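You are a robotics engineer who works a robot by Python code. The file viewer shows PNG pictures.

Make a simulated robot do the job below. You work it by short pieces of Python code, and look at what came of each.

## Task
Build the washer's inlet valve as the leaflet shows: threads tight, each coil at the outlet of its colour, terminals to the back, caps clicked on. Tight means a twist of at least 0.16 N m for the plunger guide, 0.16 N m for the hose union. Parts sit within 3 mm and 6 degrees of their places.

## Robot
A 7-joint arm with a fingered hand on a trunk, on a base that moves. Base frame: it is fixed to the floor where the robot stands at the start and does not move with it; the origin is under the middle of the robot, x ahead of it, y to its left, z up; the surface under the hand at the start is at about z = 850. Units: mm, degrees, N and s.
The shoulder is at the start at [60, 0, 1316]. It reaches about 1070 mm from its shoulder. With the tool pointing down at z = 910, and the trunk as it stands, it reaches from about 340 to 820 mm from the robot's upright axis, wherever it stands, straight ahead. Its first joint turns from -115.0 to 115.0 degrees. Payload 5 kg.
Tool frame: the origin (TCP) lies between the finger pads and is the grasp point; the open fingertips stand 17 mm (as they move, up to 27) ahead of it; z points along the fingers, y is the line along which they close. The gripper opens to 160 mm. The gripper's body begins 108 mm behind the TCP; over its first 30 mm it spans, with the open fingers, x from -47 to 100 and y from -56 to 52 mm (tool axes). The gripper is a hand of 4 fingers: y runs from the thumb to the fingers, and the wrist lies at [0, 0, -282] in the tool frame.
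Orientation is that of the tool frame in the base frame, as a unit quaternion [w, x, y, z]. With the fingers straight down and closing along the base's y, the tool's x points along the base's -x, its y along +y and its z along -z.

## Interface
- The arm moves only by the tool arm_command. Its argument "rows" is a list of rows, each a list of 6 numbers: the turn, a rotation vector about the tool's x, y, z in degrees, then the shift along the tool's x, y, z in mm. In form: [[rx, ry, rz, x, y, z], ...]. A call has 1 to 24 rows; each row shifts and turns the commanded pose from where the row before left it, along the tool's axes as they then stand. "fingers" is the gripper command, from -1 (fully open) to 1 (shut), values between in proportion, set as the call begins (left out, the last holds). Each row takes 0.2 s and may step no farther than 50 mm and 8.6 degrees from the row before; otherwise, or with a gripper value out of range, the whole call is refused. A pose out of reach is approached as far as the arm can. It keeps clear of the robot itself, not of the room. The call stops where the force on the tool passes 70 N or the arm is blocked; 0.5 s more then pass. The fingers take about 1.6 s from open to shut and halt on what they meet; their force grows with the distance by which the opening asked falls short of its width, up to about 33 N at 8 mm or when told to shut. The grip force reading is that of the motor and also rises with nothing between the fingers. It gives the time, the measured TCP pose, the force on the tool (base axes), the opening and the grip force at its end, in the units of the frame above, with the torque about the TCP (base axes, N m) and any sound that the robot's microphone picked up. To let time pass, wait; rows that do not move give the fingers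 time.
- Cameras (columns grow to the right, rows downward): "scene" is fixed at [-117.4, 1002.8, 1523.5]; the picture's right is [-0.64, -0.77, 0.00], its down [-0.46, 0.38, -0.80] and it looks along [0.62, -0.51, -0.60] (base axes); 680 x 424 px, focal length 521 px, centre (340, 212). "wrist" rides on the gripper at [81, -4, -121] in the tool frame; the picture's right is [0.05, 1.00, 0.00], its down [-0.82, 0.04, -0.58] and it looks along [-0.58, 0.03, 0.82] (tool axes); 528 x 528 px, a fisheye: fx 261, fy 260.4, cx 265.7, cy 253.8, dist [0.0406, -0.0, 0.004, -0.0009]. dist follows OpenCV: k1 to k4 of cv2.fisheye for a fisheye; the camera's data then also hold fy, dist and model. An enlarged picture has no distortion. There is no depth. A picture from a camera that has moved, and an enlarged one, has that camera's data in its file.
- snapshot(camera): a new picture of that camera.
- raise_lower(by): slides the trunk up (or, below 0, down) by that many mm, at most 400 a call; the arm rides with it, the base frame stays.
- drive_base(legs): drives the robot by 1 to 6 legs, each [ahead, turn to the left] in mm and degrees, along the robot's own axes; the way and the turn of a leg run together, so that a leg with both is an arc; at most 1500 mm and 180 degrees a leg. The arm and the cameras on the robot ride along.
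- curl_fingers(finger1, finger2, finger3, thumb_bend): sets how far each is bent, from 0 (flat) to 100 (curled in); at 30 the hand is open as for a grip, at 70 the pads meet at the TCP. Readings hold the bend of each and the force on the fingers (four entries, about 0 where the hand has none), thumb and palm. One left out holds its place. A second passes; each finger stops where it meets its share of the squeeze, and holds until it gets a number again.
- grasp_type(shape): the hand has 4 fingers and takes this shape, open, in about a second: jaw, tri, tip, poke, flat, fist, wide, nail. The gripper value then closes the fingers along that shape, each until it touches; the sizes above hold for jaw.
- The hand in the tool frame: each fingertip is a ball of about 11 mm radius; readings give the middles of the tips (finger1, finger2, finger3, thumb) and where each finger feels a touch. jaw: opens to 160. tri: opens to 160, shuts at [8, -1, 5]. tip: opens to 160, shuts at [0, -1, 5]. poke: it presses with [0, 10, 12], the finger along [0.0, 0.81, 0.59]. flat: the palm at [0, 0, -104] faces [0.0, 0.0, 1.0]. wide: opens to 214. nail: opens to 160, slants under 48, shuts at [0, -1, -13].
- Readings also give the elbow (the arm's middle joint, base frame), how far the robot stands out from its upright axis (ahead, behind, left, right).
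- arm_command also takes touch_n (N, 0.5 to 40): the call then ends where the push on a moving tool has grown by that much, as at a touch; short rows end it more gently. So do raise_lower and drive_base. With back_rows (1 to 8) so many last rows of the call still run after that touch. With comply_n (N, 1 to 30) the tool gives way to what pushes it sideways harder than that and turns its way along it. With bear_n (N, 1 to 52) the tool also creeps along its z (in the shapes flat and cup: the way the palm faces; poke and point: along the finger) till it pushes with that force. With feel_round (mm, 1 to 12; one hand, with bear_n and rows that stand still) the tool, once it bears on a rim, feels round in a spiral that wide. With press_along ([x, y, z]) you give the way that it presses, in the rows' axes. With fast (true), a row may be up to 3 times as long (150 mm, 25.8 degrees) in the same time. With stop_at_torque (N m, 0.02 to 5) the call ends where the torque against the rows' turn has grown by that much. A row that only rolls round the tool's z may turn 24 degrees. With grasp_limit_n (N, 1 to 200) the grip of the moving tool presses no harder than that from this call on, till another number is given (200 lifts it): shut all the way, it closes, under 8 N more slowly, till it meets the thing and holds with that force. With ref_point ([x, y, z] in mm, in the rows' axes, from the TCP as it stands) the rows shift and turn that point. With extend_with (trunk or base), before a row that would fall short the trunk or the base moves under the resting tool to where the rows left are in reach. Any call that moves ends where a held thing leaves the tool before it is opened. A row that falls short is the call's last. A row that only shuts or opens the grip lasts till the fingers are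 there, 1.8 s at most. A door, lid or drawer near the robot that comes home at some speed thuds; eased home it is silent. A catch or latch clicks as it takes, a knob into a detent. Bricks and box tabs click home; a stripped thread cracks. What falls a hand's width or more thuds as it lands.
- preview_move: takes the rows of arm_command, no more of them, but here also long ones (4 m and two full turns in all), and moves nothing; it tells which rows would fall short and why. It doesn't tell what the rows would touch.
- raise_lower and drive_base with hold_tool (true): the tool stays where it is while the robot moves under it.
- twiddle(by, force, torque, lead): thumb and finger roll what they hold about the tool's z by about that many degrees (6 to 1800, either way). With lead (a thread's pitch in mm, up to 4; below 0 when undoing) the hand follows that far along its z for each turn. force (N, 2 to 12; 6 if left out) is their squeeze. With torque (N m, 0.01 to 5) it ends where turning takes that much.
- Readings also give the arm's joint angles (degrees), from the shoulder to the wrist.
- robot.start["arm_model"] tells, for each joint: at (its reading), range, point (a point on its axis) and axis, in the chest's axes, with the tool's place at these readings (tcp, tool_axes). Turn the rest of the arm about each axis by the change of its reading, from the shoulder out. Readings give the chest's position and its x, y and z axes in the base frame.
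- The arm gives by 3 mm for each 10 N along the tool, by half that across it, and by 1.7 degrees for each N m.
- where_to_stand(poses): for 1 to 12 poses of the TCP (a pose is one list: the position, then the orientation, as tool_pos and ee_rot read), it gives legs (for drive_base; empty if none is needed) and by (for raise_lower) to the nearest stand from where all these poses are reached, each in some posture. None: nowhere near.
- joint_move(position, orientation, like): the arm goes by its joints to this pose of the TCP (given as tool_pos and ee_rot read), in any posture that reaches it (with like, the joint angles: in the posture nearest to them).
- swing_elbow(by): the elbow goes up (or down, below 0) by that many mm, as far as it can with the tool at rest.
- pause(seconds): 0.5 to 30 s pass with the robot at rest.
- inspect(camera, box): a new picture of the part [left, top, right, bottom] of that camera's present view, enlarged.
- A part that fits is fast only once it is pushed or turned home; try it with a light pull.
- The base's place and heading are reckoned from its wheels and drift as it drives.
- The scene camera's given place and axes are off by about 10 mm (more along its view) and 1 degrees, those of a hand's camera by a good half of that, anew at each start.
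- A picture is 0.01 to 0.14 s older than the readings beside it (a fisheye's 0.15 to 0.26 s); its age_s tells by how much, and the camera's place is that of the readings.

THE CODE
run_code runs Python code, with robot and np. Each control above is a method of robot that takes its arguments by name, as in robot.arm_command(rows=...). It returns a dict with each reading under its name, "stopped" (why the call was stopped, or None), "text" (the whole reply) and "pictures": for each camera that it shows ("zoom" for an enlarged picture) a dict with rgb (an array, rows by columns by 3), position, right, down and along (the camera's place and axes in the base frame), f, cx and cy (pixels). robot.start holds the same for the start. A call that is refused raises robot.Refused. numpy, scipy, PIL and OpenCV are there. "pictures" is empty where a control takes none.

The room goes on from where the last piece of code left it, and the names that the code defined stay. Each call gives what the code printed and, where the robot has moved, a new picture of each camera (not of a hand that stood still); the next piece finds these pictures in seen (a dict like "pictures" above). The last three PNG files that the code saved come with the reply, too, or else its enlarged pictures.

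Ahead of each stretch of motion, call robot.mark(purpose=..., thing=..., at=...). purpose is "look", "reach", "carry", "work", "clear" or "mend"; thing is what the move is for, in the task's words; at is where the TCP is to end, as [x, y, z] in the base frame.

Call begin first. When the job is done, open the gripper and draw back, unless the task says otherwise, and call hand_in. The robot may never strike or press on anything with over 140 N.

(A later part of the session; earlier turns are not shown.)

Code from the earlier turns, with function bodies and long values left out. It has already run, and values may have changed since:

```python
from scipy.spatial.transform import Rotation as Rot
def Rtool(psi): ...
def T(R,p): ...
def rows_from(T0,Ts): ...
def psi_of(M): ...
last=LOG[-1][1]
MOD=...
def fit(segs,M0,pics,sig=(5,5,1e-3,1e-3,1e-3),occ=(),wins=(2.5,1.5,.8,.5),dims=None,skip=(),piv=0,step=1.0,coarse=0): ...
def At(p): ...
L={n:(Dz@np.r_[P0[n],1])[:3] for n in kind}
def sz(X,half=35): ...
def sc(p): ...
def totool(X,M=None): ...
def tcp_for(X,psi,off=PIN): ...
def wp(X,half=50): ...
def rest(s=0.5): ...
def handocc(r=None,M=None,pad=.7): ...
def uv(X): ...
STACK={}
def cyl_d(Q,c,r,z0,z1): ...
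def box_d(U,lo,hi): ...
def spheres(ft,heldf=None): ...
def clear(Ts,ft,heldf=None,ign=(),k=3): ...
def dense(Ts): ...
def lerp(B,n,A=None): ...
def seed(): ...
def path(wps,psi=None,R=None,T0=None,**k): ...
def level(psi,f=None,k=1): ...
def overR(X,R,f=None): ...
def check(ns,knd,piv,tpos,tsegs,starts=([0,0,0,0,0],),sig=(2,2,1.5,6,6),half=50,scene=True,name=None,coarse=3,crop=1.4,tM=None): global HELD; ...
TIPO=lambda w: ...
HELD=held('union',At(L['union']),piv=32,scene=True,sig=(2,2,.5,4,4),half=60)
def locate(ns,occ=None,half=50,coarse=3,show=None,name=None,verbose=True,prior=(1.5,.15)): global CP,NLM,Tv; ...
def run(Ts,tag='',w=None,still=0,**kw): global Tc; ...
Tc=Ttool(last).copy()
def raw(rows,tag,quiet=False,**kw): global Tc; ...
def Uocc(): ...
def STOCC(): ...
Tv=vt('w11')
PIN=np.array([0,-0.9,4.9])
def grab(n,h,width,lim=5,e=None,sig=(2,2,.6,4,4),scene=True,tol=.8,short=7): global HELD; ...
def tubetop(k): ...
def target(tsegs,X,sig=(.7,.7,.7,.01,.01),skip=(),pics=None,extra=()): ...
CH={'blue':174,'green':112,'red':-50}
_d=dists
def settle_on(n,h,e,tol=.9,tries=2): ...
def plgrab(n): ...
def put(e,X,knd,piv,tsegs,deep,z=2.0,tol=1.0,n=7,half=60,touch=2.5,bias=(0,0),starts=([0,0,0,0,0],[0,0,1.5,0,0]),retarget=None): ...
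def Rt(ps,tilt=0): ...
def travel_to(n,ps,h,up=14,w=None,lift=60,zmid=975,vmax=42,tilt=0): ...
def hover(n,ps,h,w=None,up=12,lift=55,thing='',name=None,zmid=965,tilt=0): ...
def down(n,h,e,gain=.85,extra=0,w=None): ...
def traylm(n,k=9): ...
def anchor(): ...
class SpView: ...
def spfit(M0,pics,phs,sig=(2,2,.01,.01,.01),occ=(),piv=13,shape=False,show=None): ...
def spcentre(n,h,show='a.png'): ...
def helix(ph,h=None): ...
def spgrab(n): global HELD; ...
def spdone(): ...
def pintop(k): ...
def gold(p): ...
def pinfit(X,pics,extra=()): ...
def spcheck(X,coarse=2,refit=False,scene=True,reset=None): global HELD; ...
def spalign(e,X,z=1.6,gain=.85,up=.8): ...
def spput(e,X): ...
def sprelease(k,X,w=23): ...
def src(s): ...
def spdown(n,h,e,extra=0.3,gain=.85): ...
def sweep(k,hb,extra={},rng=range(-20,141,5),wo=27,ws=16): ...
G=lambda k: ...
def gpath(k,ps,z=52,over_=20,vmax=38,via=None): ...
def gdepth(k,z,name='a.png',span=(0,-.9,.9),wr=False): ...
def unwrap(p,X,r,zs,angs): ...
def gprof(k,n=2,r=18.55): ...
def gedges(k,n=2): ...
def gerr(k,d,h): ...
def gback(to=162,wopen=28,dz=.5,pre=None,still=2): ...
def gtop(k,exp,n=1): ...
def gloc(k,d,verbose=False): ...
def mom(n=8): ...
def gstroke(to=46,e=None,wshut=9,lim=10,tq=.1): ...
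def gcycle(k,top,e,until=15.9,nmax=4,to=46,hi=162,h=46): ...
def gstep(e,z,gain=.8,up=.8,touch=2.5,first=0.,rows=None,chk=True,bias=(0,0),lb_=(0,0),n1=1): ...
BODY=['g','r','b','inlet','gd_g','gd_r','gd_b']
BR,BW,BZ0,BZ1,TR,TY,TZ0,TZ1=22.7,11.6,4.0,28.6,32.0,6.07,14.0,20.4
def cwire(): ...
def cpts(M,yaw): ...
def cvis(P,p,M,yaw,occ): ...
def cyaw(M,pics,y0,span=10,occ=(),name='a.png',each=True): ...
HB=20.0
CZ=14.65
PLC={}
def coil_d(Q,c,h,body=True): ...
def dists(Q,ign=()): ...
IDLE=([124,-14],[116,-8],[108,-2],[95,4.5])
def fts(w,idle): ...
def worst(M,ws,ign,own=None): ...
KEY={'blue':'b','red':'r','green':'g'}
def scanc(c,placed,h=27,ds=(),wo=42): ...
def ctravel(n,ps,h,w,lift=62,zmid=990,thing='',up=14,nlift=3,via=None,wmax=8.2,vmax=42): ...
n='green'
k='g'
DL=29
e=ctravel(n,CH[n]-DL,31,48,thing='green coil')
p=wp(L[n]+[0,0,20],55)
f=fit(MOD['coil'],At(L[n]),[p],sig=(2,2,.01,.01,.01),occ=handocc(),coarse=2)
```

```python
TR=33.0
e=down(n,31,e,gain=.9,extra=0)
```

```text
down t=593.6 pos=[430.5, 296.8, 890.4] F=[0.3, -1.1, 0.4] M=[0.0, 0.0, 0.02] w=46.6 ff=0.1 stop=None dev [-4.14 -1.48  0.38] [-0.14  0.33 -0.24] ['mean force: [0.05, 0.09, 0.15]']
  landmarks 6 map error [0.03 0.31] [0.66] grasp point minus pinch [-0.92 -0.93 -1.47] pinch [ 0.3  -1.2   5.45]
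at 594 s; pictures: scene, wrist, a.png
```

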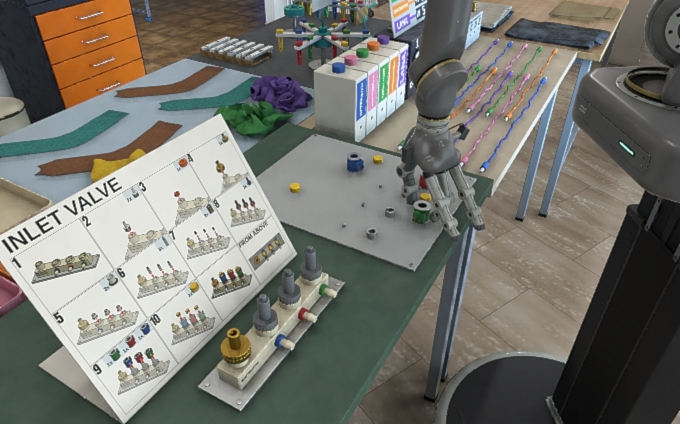

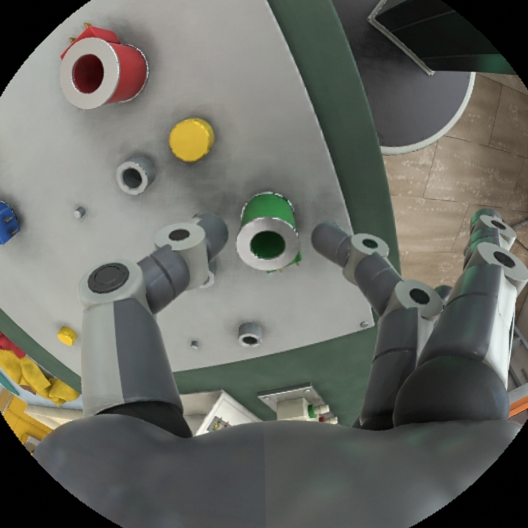

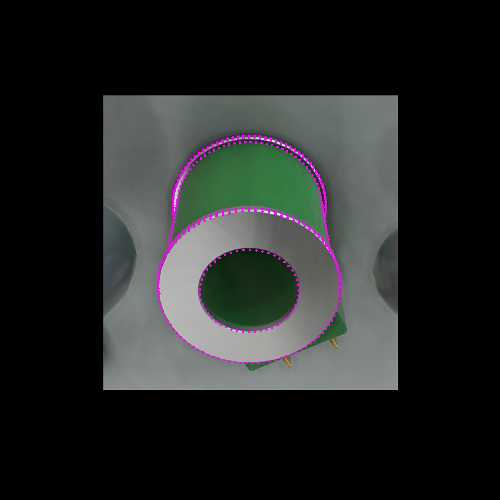

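```python
def cgrab(n,e,h=31):
    if np.hypot(*e[:2])>.8 or abs(e[2])>1: raw([[0,0,0,e[0],e[1]*.7,e[2]],[0]*6],'centre')
    grab(n,h,33.8,lim=9,short=9,scene=True)
    y=cyaw(HELD['M'],HELD['pics'],CH[n],span=8,occ=handocc());HELD['dl']=y-psi_of(Tv);print('  delta',HELD['dl']);return HELD['dl']
DL=cgrab(n,e)
```

```text
centre t=594.2 pos=[431.2, 298.5, 891.9] F=[0.9, 0.3, 0.7] M=[-0.01, 0.0, -0.02] w=46.6 ff=0.0 stop=None psi 83.5 j7 -93.9 [0.0, 0.0, 0.1] []
close t=596.0 pos=[431.1, 298.6, 891.6] F=[-0.1, -0.5, -0.1] M=[0.01, 0.01, 0.01] w=31.7 ff=9.1 stop=None dev [-4.29 -0.52  0.1 ] [-0.14  0.33 -0.24] ['mean force: [-0.14, -0.06, 0.1]']
   [[29.5, 107.2, -1.6], [-0.7, 24.9, 5.8], [-29.7, 103.9, 0.1], [-0.3, -27.8, 4.3]] [0.1, 7.7, 0.0, 0.0, 7.5, 0.0] [None, [-0.2, 17.8, 3.6], None, [-1.9, -18.5, 2.2]]
coil [0.72, 0.36] bottom in tool [ 1.1  -1.92 34.62] axis in tool [-2.09  1.52] lean [-1.25  2.32]
  heading 115.75 [[(116.25, 15), (115.75, 8)], [(115.75, 66), (115.25, 1)]]
  delta 32.29393644343841
at 596 s; pictures: scene, wrist, b.png, a.png
```

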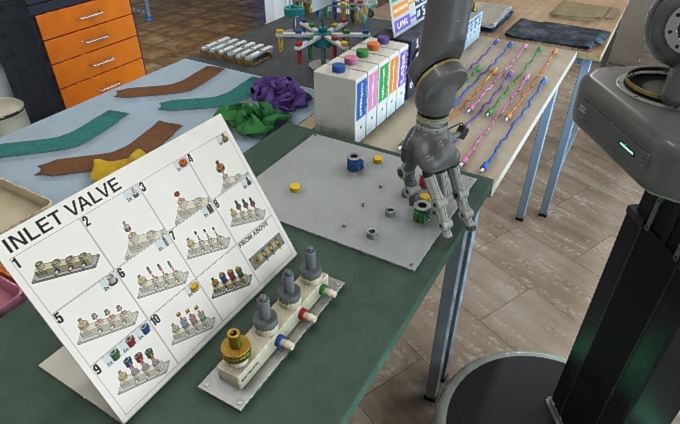

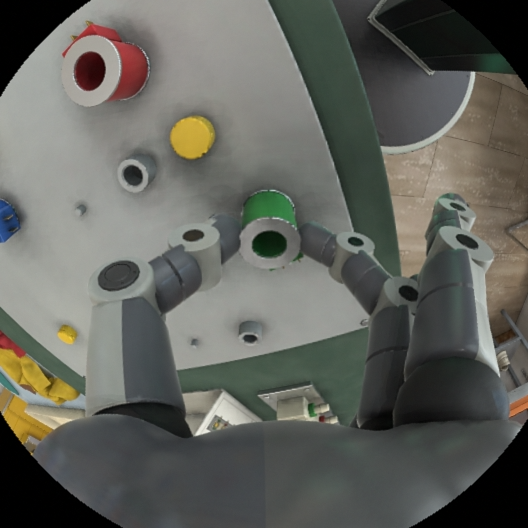

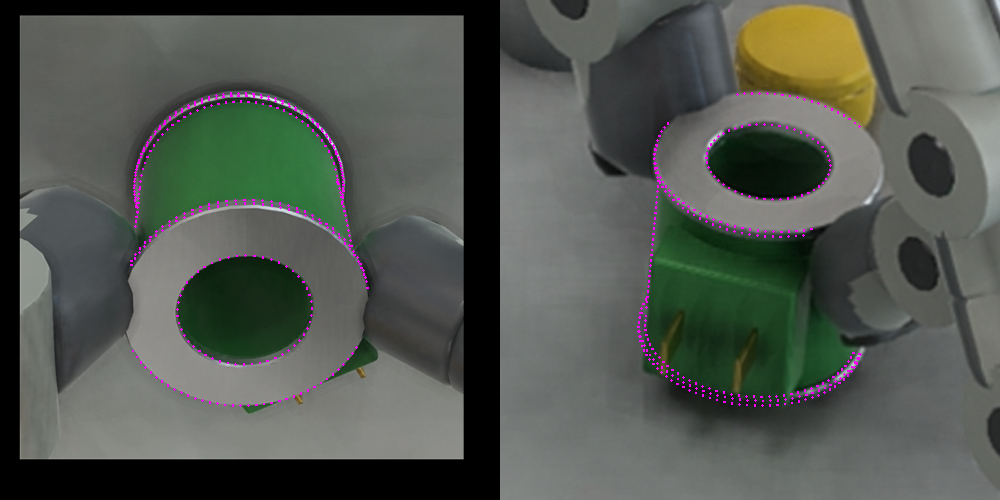

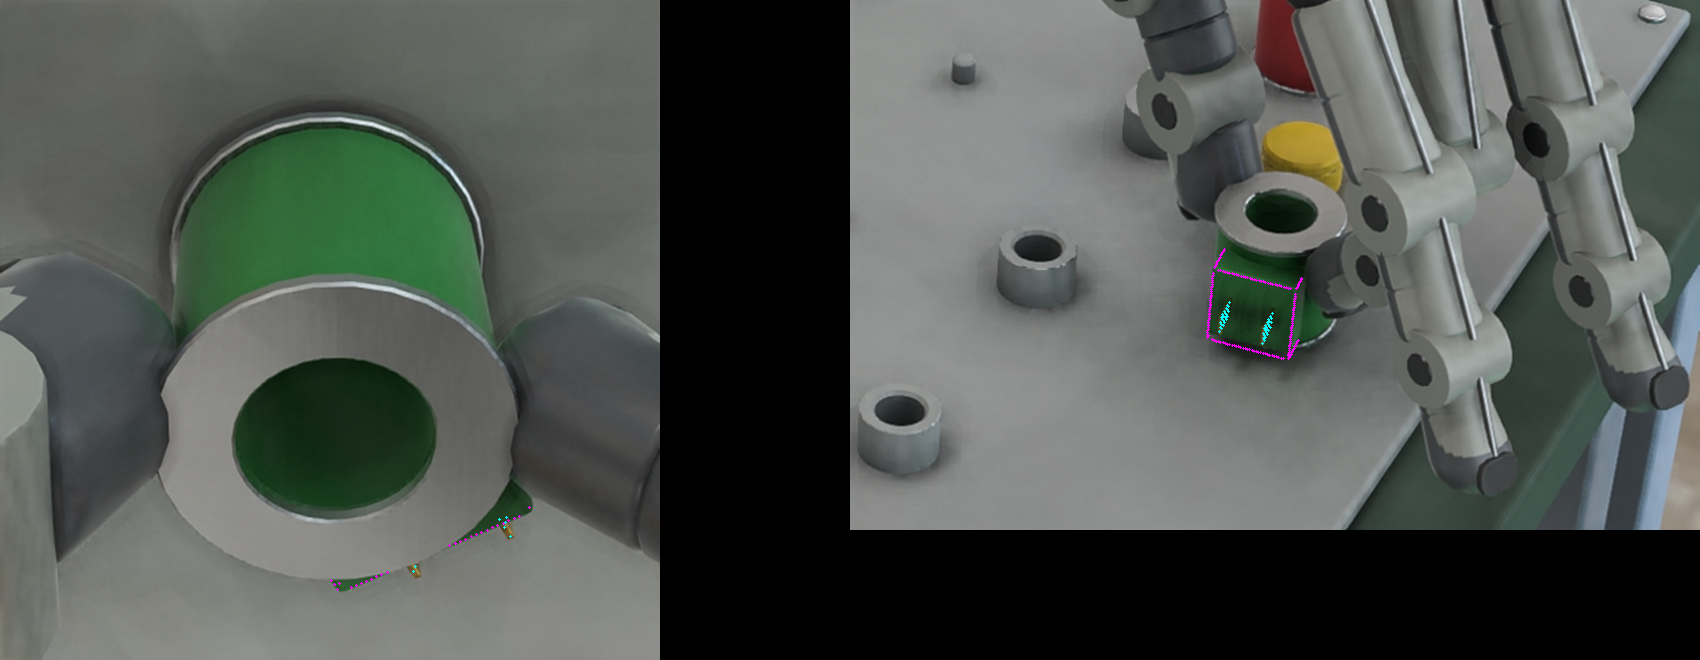

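```python
def ccarry(k,thing,z=62,over_=22,via=None,lev=.8,wmax=8.2,vmax=36):
    ps=HB-HELD['dl'];here=Tc[:3,3].copy();Rf=level(ps,k=lev);tgt=overR(L[k]+[0,0,z],Rf)
    wps=[here+[0,0,75]]+(via or [])+[tgt+[0,0,over_],tgt]
    Ts=path(wps,R=Rf,rad=50,vmax=vmax,acc=11,wmax=wmax)
    f=dict(HELD,segs=list(HELD['segs'])+[(33,0,13,21)])
    c=clear(dense(Ts)[1:],last['fingertips'],f,('table',),5);print(len(Ts),c,robot.preview_move(rows=rows_from(Tc,Ts[1::2]+[Ts[-1]]))['text'][:40]);assert c[0][0]>3.5
    robot.mark(purpose='carry',thing=thing,at=overR(L[k]+[0,0,CZ],Rf).tolist())
    return run(Ts,'carry',still=4)
def ccheck(k,coarse=2,starts=([0,0,0,0,0],)):
    global HELD
    dl=HELD['dl'];e=check(BODY,'coil',31,L[k],[(s[0],s[1],s[2]-5.4,s[3]-5.4) for s in MOD['g'][1:]],half=60,coarse=coarse,crop=1.3,starts=starts)
    y=cyaw(HELD['M'],HELD['pics'],psi_of(Tv)+dl,span=7,occ=handocc(),name='b.png');HELD['dl']=y-psi_of(Tv);HELD['yaw']=y;return e
r=ccarry(k,'green coil')
e=ccheck(k,4)
```

```text
16 [(12.8, 'gd_g'), (27.3, 'hpl2'), (30.6, 'cap2'), (32.2, 'gd_r'), (42.8, 'gd_b')] every row is in reach
fingertips at the 
carry t=600.1 pos=[411.8, 609.8, 996.9] F=[-0.1, 0.7, -0.8] M=[-0.01, 0.01, 0.0] w=31.6 ff=8.6 stop=None dev [ 2.68  1.55 -0.83] [0.05 0.42 0.01] ['mean force: [-0.06, 0.16, -0.43]']
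locate [-0.11  0.01 -0.03  0.19  0.16  0.32] {'g': (0.04, 0.68), 'r': (0.01, 0.83), 'b': (0.11, 0.57), 'inlet': (0.07, 0.62), 'gd_g': (0.07, 0.56), 'gd_r': (0.05, 0.64), 'gd_b': (0.23, 0.51)} 
  true-cmd [ 4.51  1.62 -0.31] tilt [ 0.4  -1.53 -0.09]
coil [0.65, 0.51] bottom in tool [ 1.39 -2.32 34.81] axis in tool [-3.23  2.  ] lean [2.06 0.86]
  bottom minus target [ 3.92  1.04 61.5 ] tips [0.1, 24.1, 6.1] [0.2, -27.3, 3.6]
  heading 15.879334474081645 [[(17.629334474081645, 10), (19.879334474081645, 5)], [(14.629334474081645, 8), (12.879334474081645, 0)]]
at 600 s; pictures: scene, wrist, a.png, b.png
```

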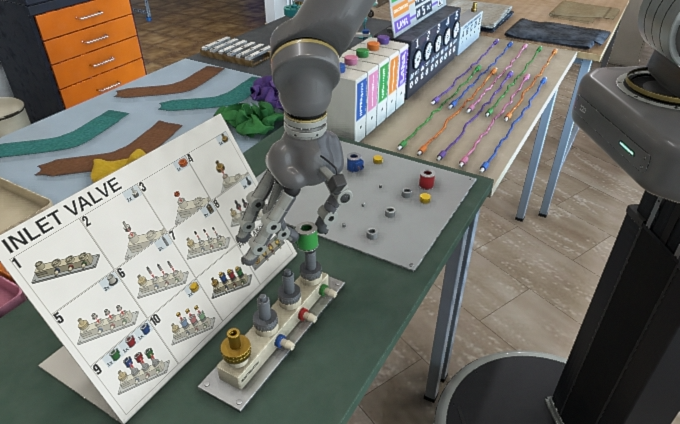

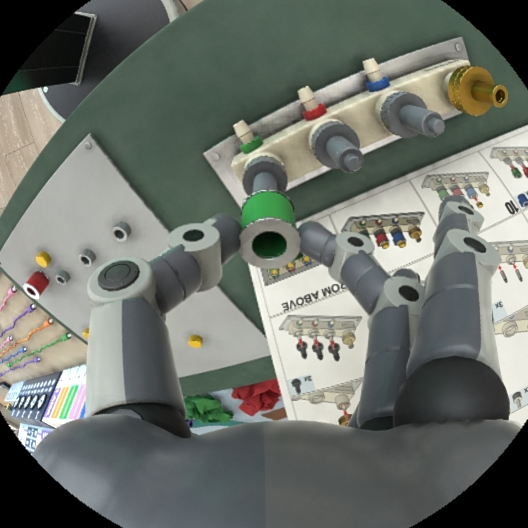

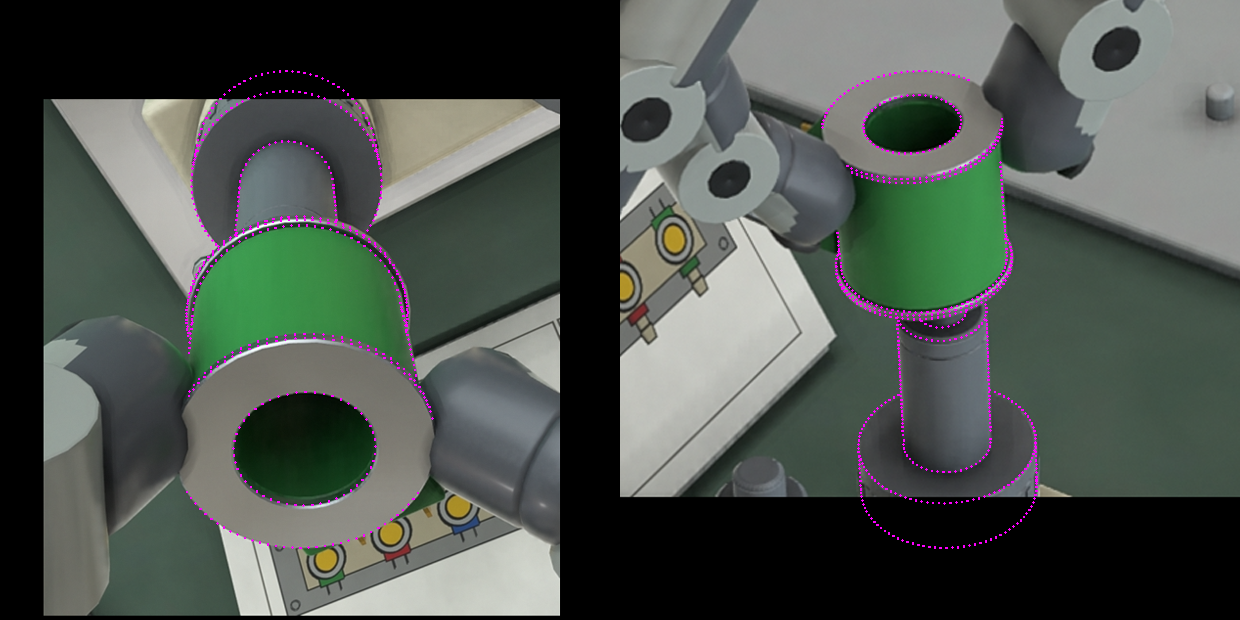

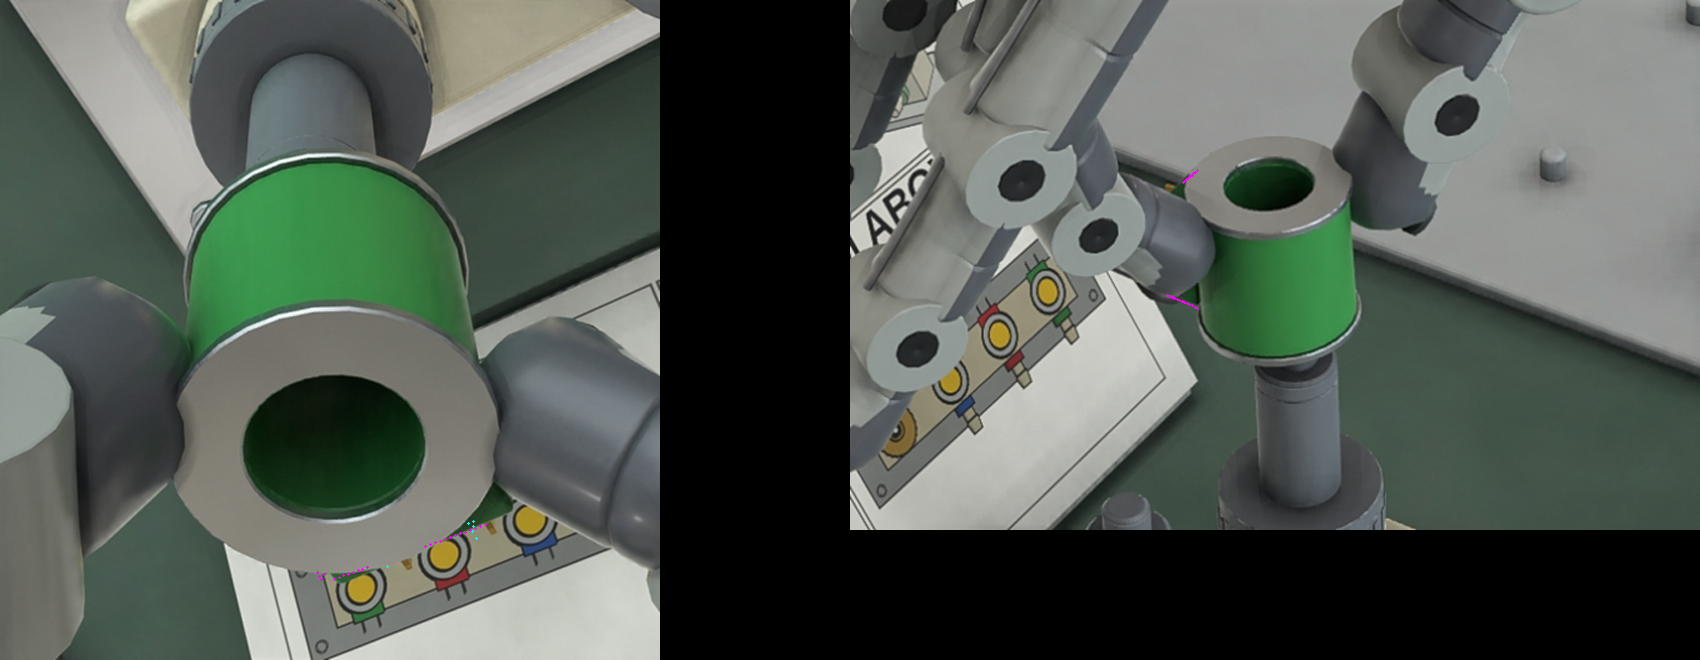

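```python
HELD['dl']=32.3
def ccheck(k,coarse=2,starts=([0,0,0,0,0],),yaw=False):
    global HELD
    dl=HELD['dl'];e=check(BODY,'coil',31,L[k],[(s[0],s[1],s[2]-5.4,s[3]-5.4) for s in MOD['g'][1:]],half=60,coarse=coarse,crop=1.3,starts=starts);HELD['dl']=dl
    print('  heading by the hand',psi_of(Tv)+dl)
    if yaw: cyaw(HELD['M'],HELD['pics'],round(psi_of(Tv)+dl,1),span=7,occ=handocc(pad=0),name='b.png')
    return e
def cstep(e,z,gain=.85,up=.85,touch=2.5,first=0.,rows=None,bias=(0,0),n1=1,dy=0,yaw=False):
    a=HELD['M'][:3,2];Rw=Rot.from_euler('z',dy,degrees=True).as_matrix()@Rot.from_rotvec(np.cross(a,[0,0,1.])*up).as_matrix();B=HELD['p']
    goal=B-np.r_[gain*(e[:2]-np.array(bias)),first];Tn=T(Rw@Tv[:3,:3],goal+Rw@(Tv[:3,3]-B));A=Tc@np.linalg.inv(Tv)@Tn
    Bm=A.copy();Bm[2,3]-=e[2]-first-z
    r=run(lerp(A,n1)+lerp(Bm,rows or max(1,int(np.ceil((e[2]-first-z)/4))),A),'lower',touch_n=touch);rest(.7)
    return ccheck(k,yaw=yaw)
e=cstep(e,52.8,first=2,n1=2,gain=.9)
```

```text
lower t=601.4 pos=[407.9, 609.5, 989.3] F=[-0.2, 1.1, -0.5] M=[-0.02, 0.0, -0.01] w=31.6 ff=9.2 stop=None dev [3.36 2.62 0.28] [-0.15  0.62 -0.32] []
rest t=602.1 pos=[407.7, 609.5, 989.1] F=[0.9, 0.9, -1.0] M=[0.01, 0.01, -0.03] w=31.6 ff=9.1 stop=None
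locate [-0.17  0.01 -0.1   0.3  -1.13 -0.59] {'g': (0.03, 0.76), 'r': (0.01, 0.72), 'b': (0.17, 0.6), 'inlet': (0.07, 0.61), 'gd_g': (0.07, 0.6), 'gd_r': (0.07, 0.61), 'gd_b': (0.29, 0.52)} 
  true-cmd [4.87 0.99 0.22] tilt [ 0.96 -2.97 -0.42]
coil [0.65, 0.47] bottom in tool [ 1.2  -2.26 34.92] axis in tool [-3.18  1.96] lean [0.57 0.26]
  bottom minus target [ 0.78 -0.6  53.19] tips [0.1, 24.1, 6.1] [0.2, -27.3, 3.6]
  heading by the hand 19.47227673290505
at 602 s; pictures: scene, wrist, a.png
```

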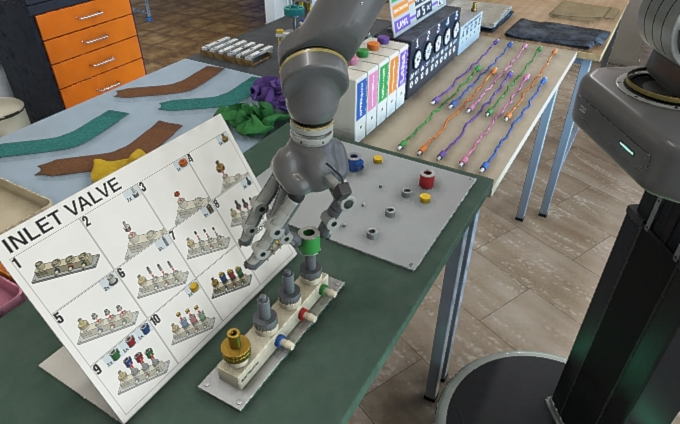

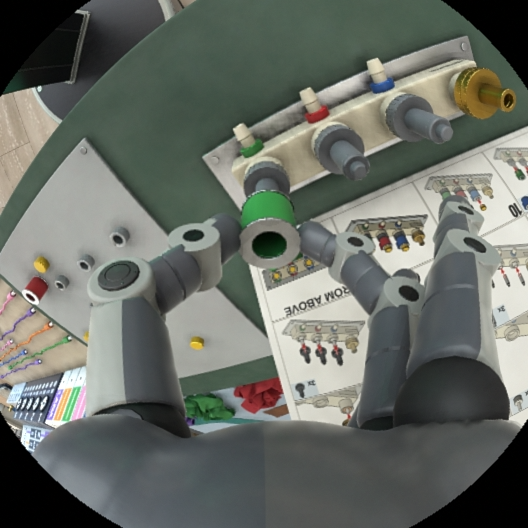

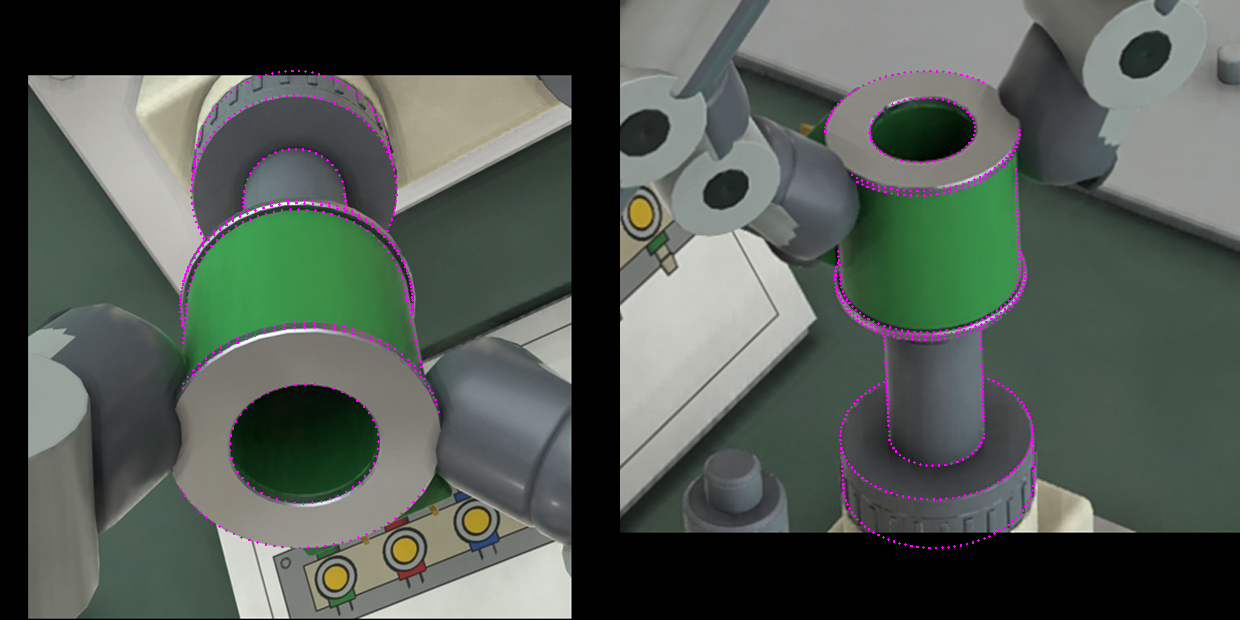

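```python
e=cstep(e,34,first=0.3,gain=.8,up=.5,touch=3.0,rows=7,dy=.4)
print(last['mean force'])
```

```text
lower t=604.1 pos=[405.5, 609.2, 969.8] F=[0.8, 0.1, -1.4] M=[0.0, -0.01, -0.02] w=31.6 ff=9.0 stop=None dev [ 1.76  1.93 -0.03] [-0.24  0.31 -0.27] []
rest t=604.8 pos=[405.1, 609.0, 969.5] F=[1.0, 1.4, -0.7] M=[0.0, -0.01, 0.0] w=31.6 ff=8.8 stop=None
locate [-0.1   0.01 -0.03  1.18  0.21 -0.55] {'g': (0.05, 0.73), 'r': (0.01, 0.68), 'b': (0.23, 0.63), 'gd_g': (0.08, 0.53), 'gd_r': (0.11, 0.61), 'gd_b': (0.33, 0.5)} 
  true-cmd [ 3.56  0.39 -0.48] tilt [ 1.12 -3.61 -0.29]
coil [0.62, 0.47] bottom in tool [ 0.5  -1.78 34.43] axis in tool [-1.3   1.38] lean [-2.05 -0.03]
  bottom minus target [-0.18 -0.42 33.85] tips [0.3, 24.8, 5.5] [0.2, -27.4, 3.6]
  heading by the hand 19.98024697815508
[0.62, 0.59, -0.64]
at 605 s; pictures: scene, wrist, a.png
```

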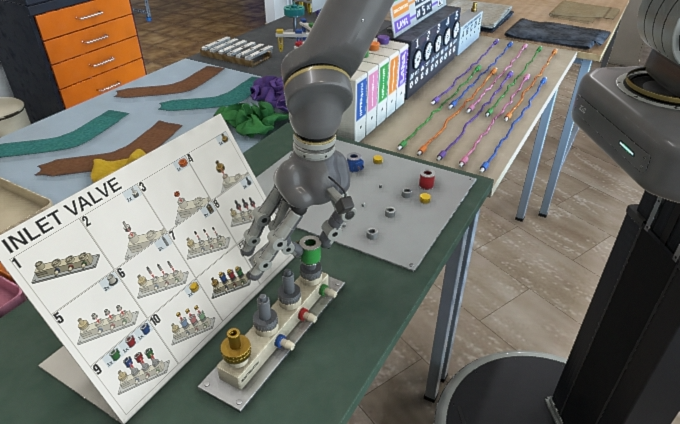

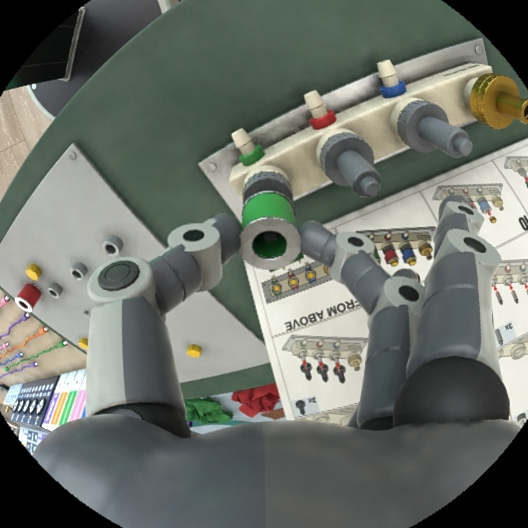

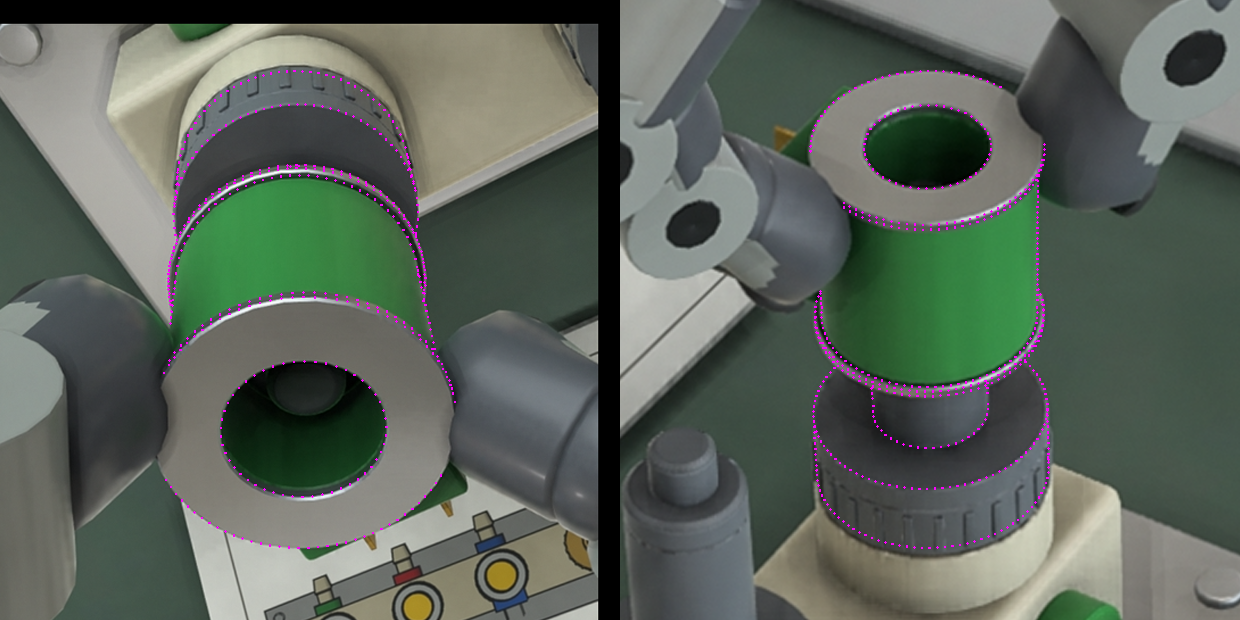

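```python
y=cyaw(HELD['M'],HELD['pics'][:1],20,span=7,occ=handocc(pad=0),name='b.png')
M=Tv.copy();M[:3,3]+=[1.2,.4,-(e[2]-CZ)];print(worst(M,(42,32),('gd_'+k,k)))
```

```text
heading 19.75 [[(19.0, 6), (20.25, 8)]]
((8.9, 'gd_r'), 99.0)
at 605 s; pictures: b.png
```

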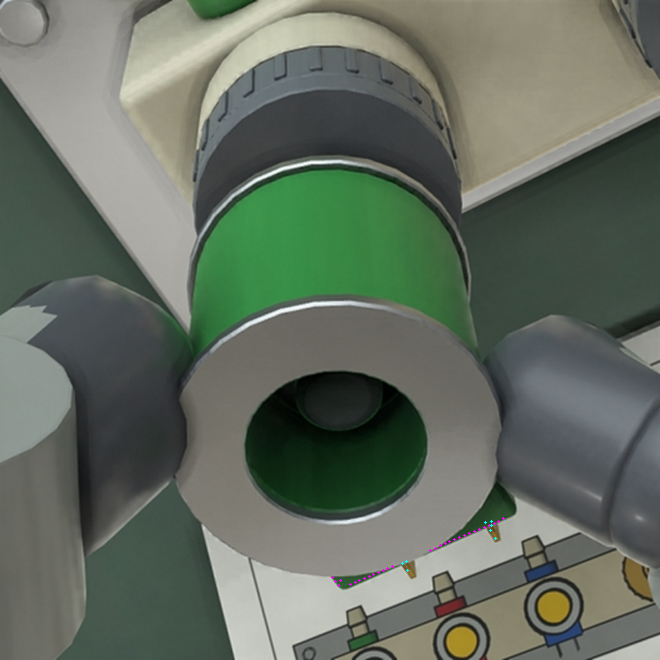

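```python
def ctop(e): return e+31*HELD['M'][:3,2]*[1,1,0]
e=cstep(ctop(e),CZ-3,first=1,gain=.9,up=0,touch=3.5,rows=8,yaw=True)
print(last['mean force'])
```

```text
lower t=607.2 pos=[407.7, 610.0, 949.5] F=[-0.6, 0.9, 0.6] M=[0.03, 0.01, -0.01] w=31.6 ff=8.7 stop=stopped in row 9: the force on the tool changed by as much as was asked; the commanded pose now lies on the row's line, as far along as the tool got dev [ 2.8   2.32 -0.33] [-0.26  0.2  -0.28] []
rest t=607.9 pos=[407.6, 610.0, 949.5] F=[0.0, 0.2, 1.0] M=[0.03, 0.0, 0.03] w=31.6 ff=9.4 stop=None
locate [-0.12  0.1  -0.02  0.95  0.63  0.25] {'g': (0.15, 0.73), 'r': (0.06, 0.65), 'b': (0.26, 0.56), 'gd_g': (0.39, 0.54), 'gd_r': (0.08, 0.59), 'gd_b': (0.31, 0.49)} 
  true-cmd [3.93 0.38 0.78] tilt [ 1.06 -3.64 -0.22]
coil [0.53, 0.49] bottom in tool [ 1.2  -2.2  34.53] axis in tool [-3.06  2.23] lean [-0.17  0.48]
  bottom minus target [ 0.61 -0.31 14.96] tips [-0.6, 24.3, 6.4] [0.2, -27.4, 3.6]
  heading by the hand 20.05179093576135
  heading 20.35 [[(19.35, 7), (20.85, 4)], [(16.1, 8), (21.35, 6)]]
[-0.27, 0.37, 1.09]
at 608 s; pictures: scene, wrist, a.png, b.png
```

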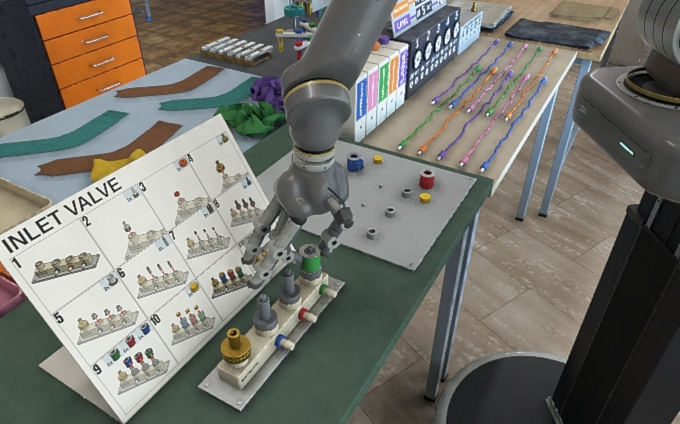

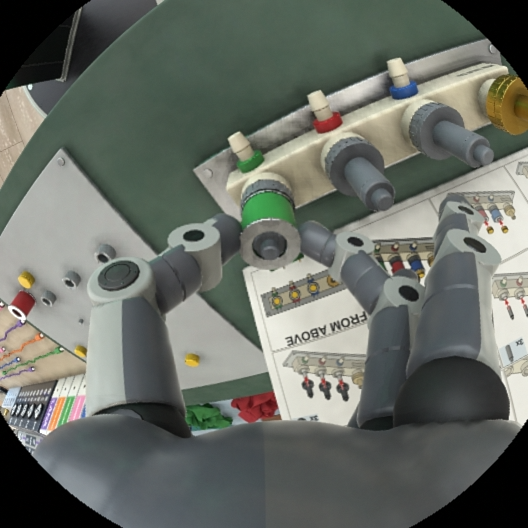

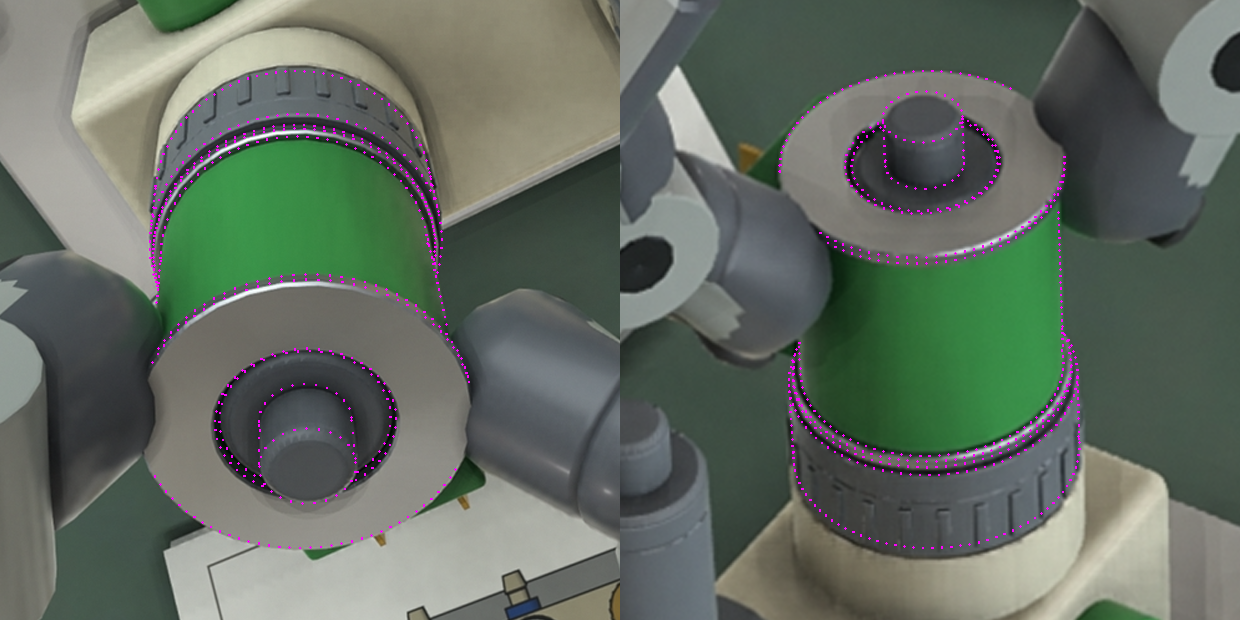

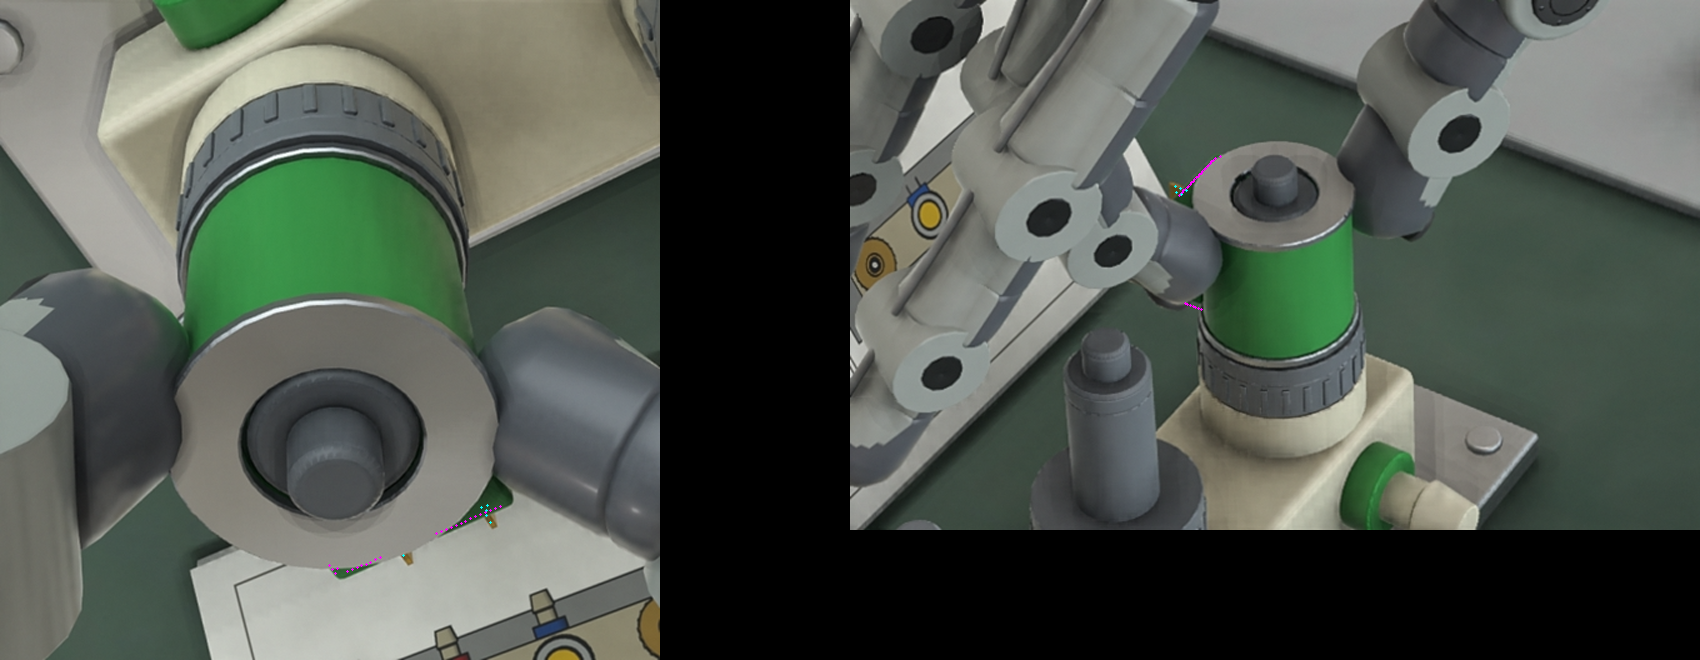

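```python
def crelease(k,thing,w=44):
    robot.mark(purpose='clear',thing=thing,at=(Tc[:3,3]+[0,0,50]).tolist())
    run([],'open',w=w,still=3)
    X=L[k]+[0,0,CZ];STACK['co_'+k]=([(17.9,0,0,35.4)],X);PLC[k]=(X,HB)
    locate(BODY,occ=handocc()+STOCC(),coarse=2,half=55,verbose=False);seed()
    c=X+[0,0,20];pics=[wp(c,60),sc(sz(c))]
    f=fit(MOD['coil'],At(X),pics,sig=(.6,.6,1,1,1),occ=handocc(),wins=(1,.6,.4));print('  coil seat',f['p']-X,f['q'],np.degrees(f['M'][:2,2]))
    y=cyaw(f['M'],pics,HB,span=8,occ=handocc(pad=0),name='b.png');PLC[k]=(X,y);print(clear([Tv],last['fingertips'],None,('table',),4));return y
y=crelease(k,'green coil')
```

```text
open t=609.7 pos=[407.7, 610.0, 949.2] F=[0.5, 0.3, 0.0] M=[0.02, 0.01, -0.01] w=44.6 ff=0.1 stop=None dev [ 2.8   2.32 -0.63] [-0.26  0.2  -0.28] ['mean force: [0.02, 0.12, 0.46]']
  coil seat [ 0.39 -0.14  0.36] [0.53, 0.53] [0.03 0.27]
  heading 20.75 [[(21.0, 22), (20.5, 3)], [(15.75, 15), (21.75, 6)]]
[(3.7, 'c_g'), (3.7, 'co_g'), (9.0, 'gd_r'), (12.4, 'gd_g')]
at 610 s; pictures: scene, wrist, b.png
```

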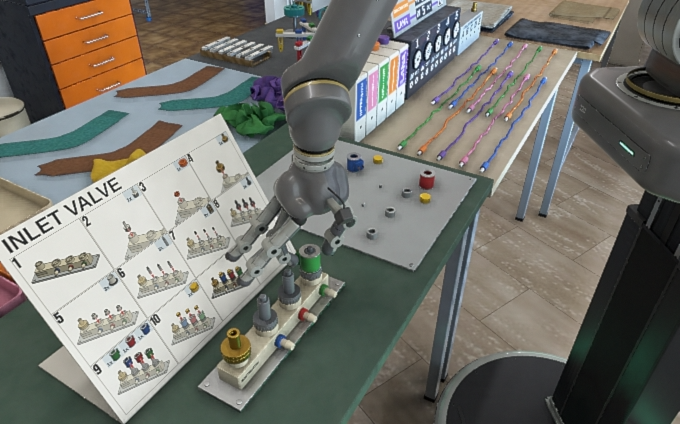

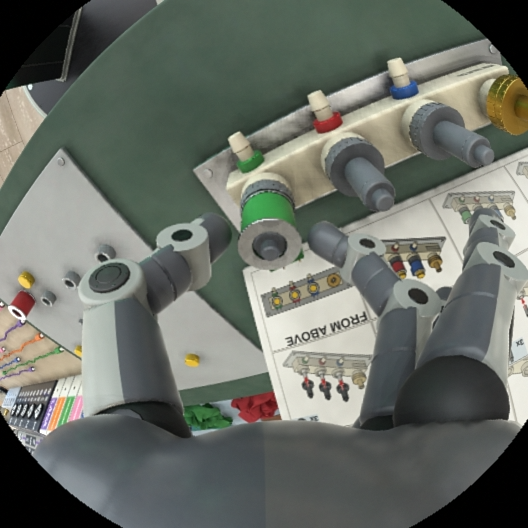

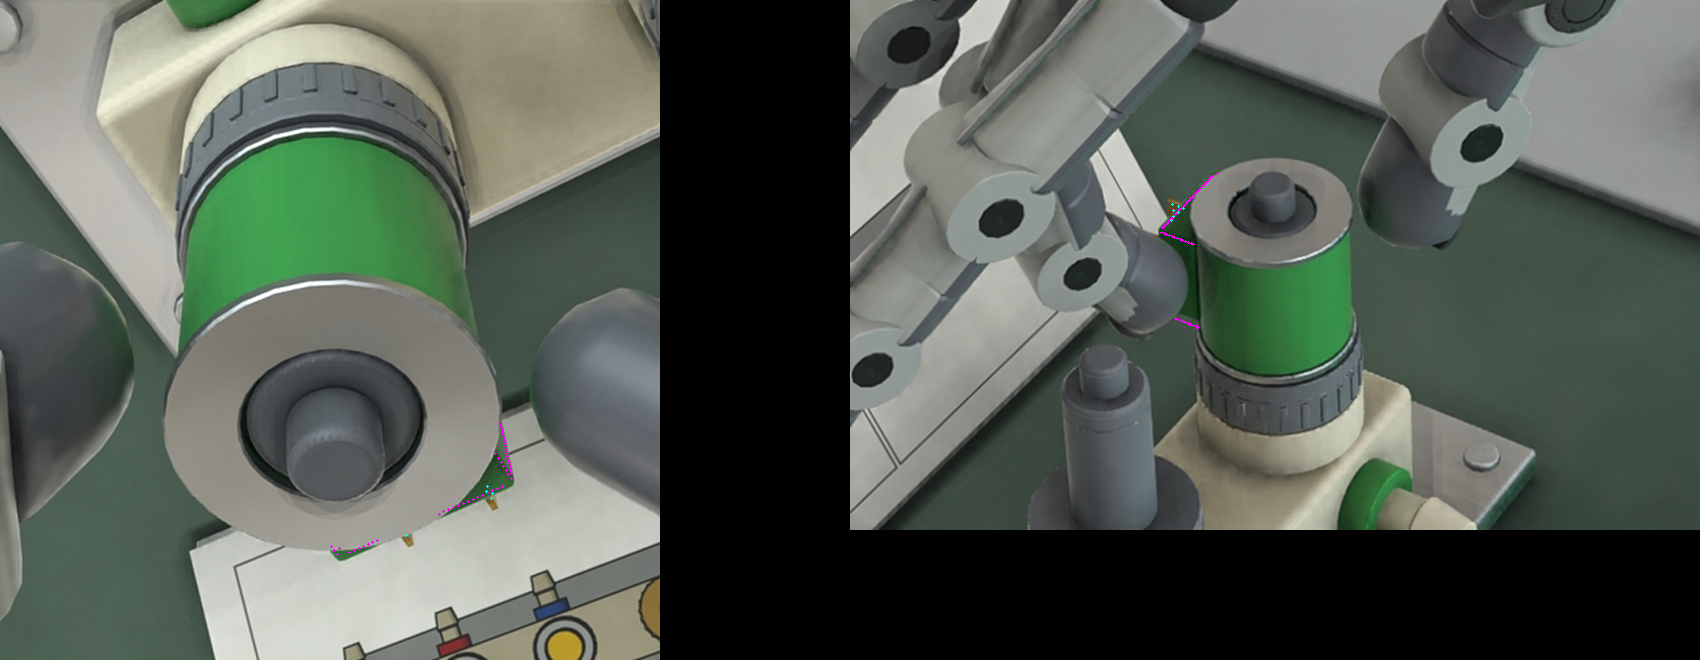

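```python
n='red';k='r';DL=28
e=ctravel(n,CH[n]-DL,31,48,thing='red coil',lift=66,zmid=995)
p=wp(L[n]+[0,0,20],55);f=fit(MOD['coil'],At(L[n]),[p],sig=(2,2,.01,.01,.01),occ=handocc(),coarse=2);print(f['x'],f['q'])
y=cyaw(f['M'],[p],CH[n],occ=handocc())
```

```text
16 rows [(3.6, 'c_g'), (3.6, 'co_g'), (12.2, 'gd_r')] [(7.8, 'red'), (19.8, 'c_g'), (19.8, 'co_g'), (23.3, 'gd_g')]
lift t=610.8 pos=[405.6, 609.0, 985.9] F=[0.0, 0.5, 1.0] M=[0.02, 0.01, 0.01] w=45.1 ff=0.1 stop=None dev [-3.26  0.99  1.68] [-0.26  0.2  -0.28] []
travel t=614.8 pos=[509.4, 193.6, 905.4] F=[0.3, 0.2, 0.0] M=[0.01, -0.04, 0.02] w=48.5 ff=0.1 stop=None dev [-4.68  0.9  -0.41] [-0.14  0.49 -0.28] ['mean force: [0.2, 0.05, -0.08]']
locate [-0.    0.06  0.07 -0.29 -0.44 -0.97] {'red': (0.06, 0.74), 'cap2': (0.01, 0.76), 'cap3': (0.01, 0.7)} 
  true-cmd [-2.66 -2.83  0.61] tilt [-0.27  0.79 -0.31]
  hover error [ 3.15  2.67 14.57]
[ 0.01  0.09  0.   -0.   -0.  ] [0.69]
  heading -66.75 [[(-66.25, 36), (-67.25, 16)]]
at 615 s; pictures: scene, wrist, a.png
```

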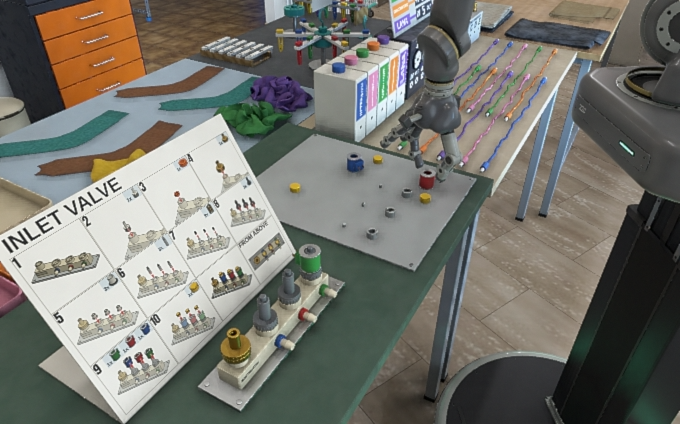

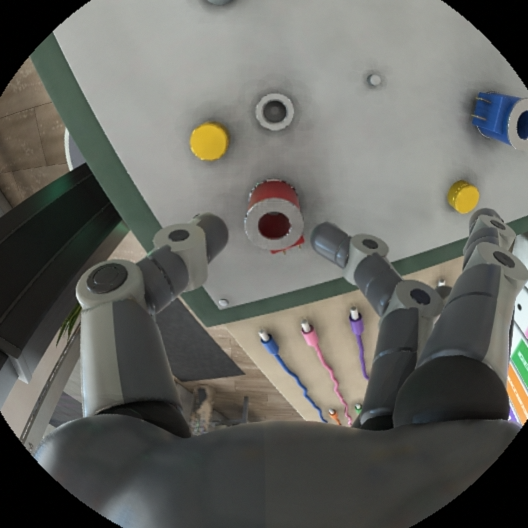

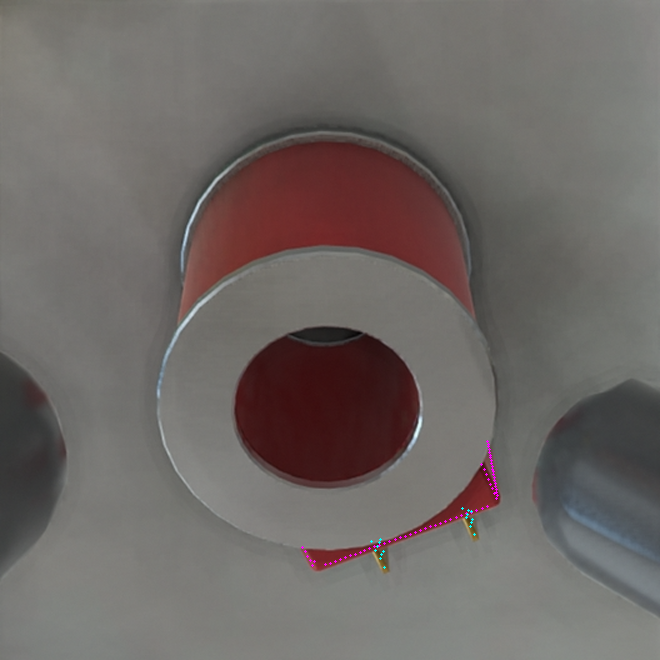

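```python
e=down(n,31,e,gain=.95,extra=.6)
```

```text
down t=616.5 pos=[510.7, 195.7, 893.3] F=[-0.3, 0.6, 0.0] M=[0.02, -0.04, 0.02] w=48.5 ff=0.1 stop=None dev [-5.97  0.29  1.51] [-0.14  0.49 -0.28] ['mean force: [0.2, -0.09, -0.19]']
  landmarks 2 map error [-0.06  0.11] [0.64] grasp point minus pinch [0.94 1.29 1.57] pinch [ 0.35 -1.05  5.4 ]
at 617 s; pictures: scene, wrist, a.png
```

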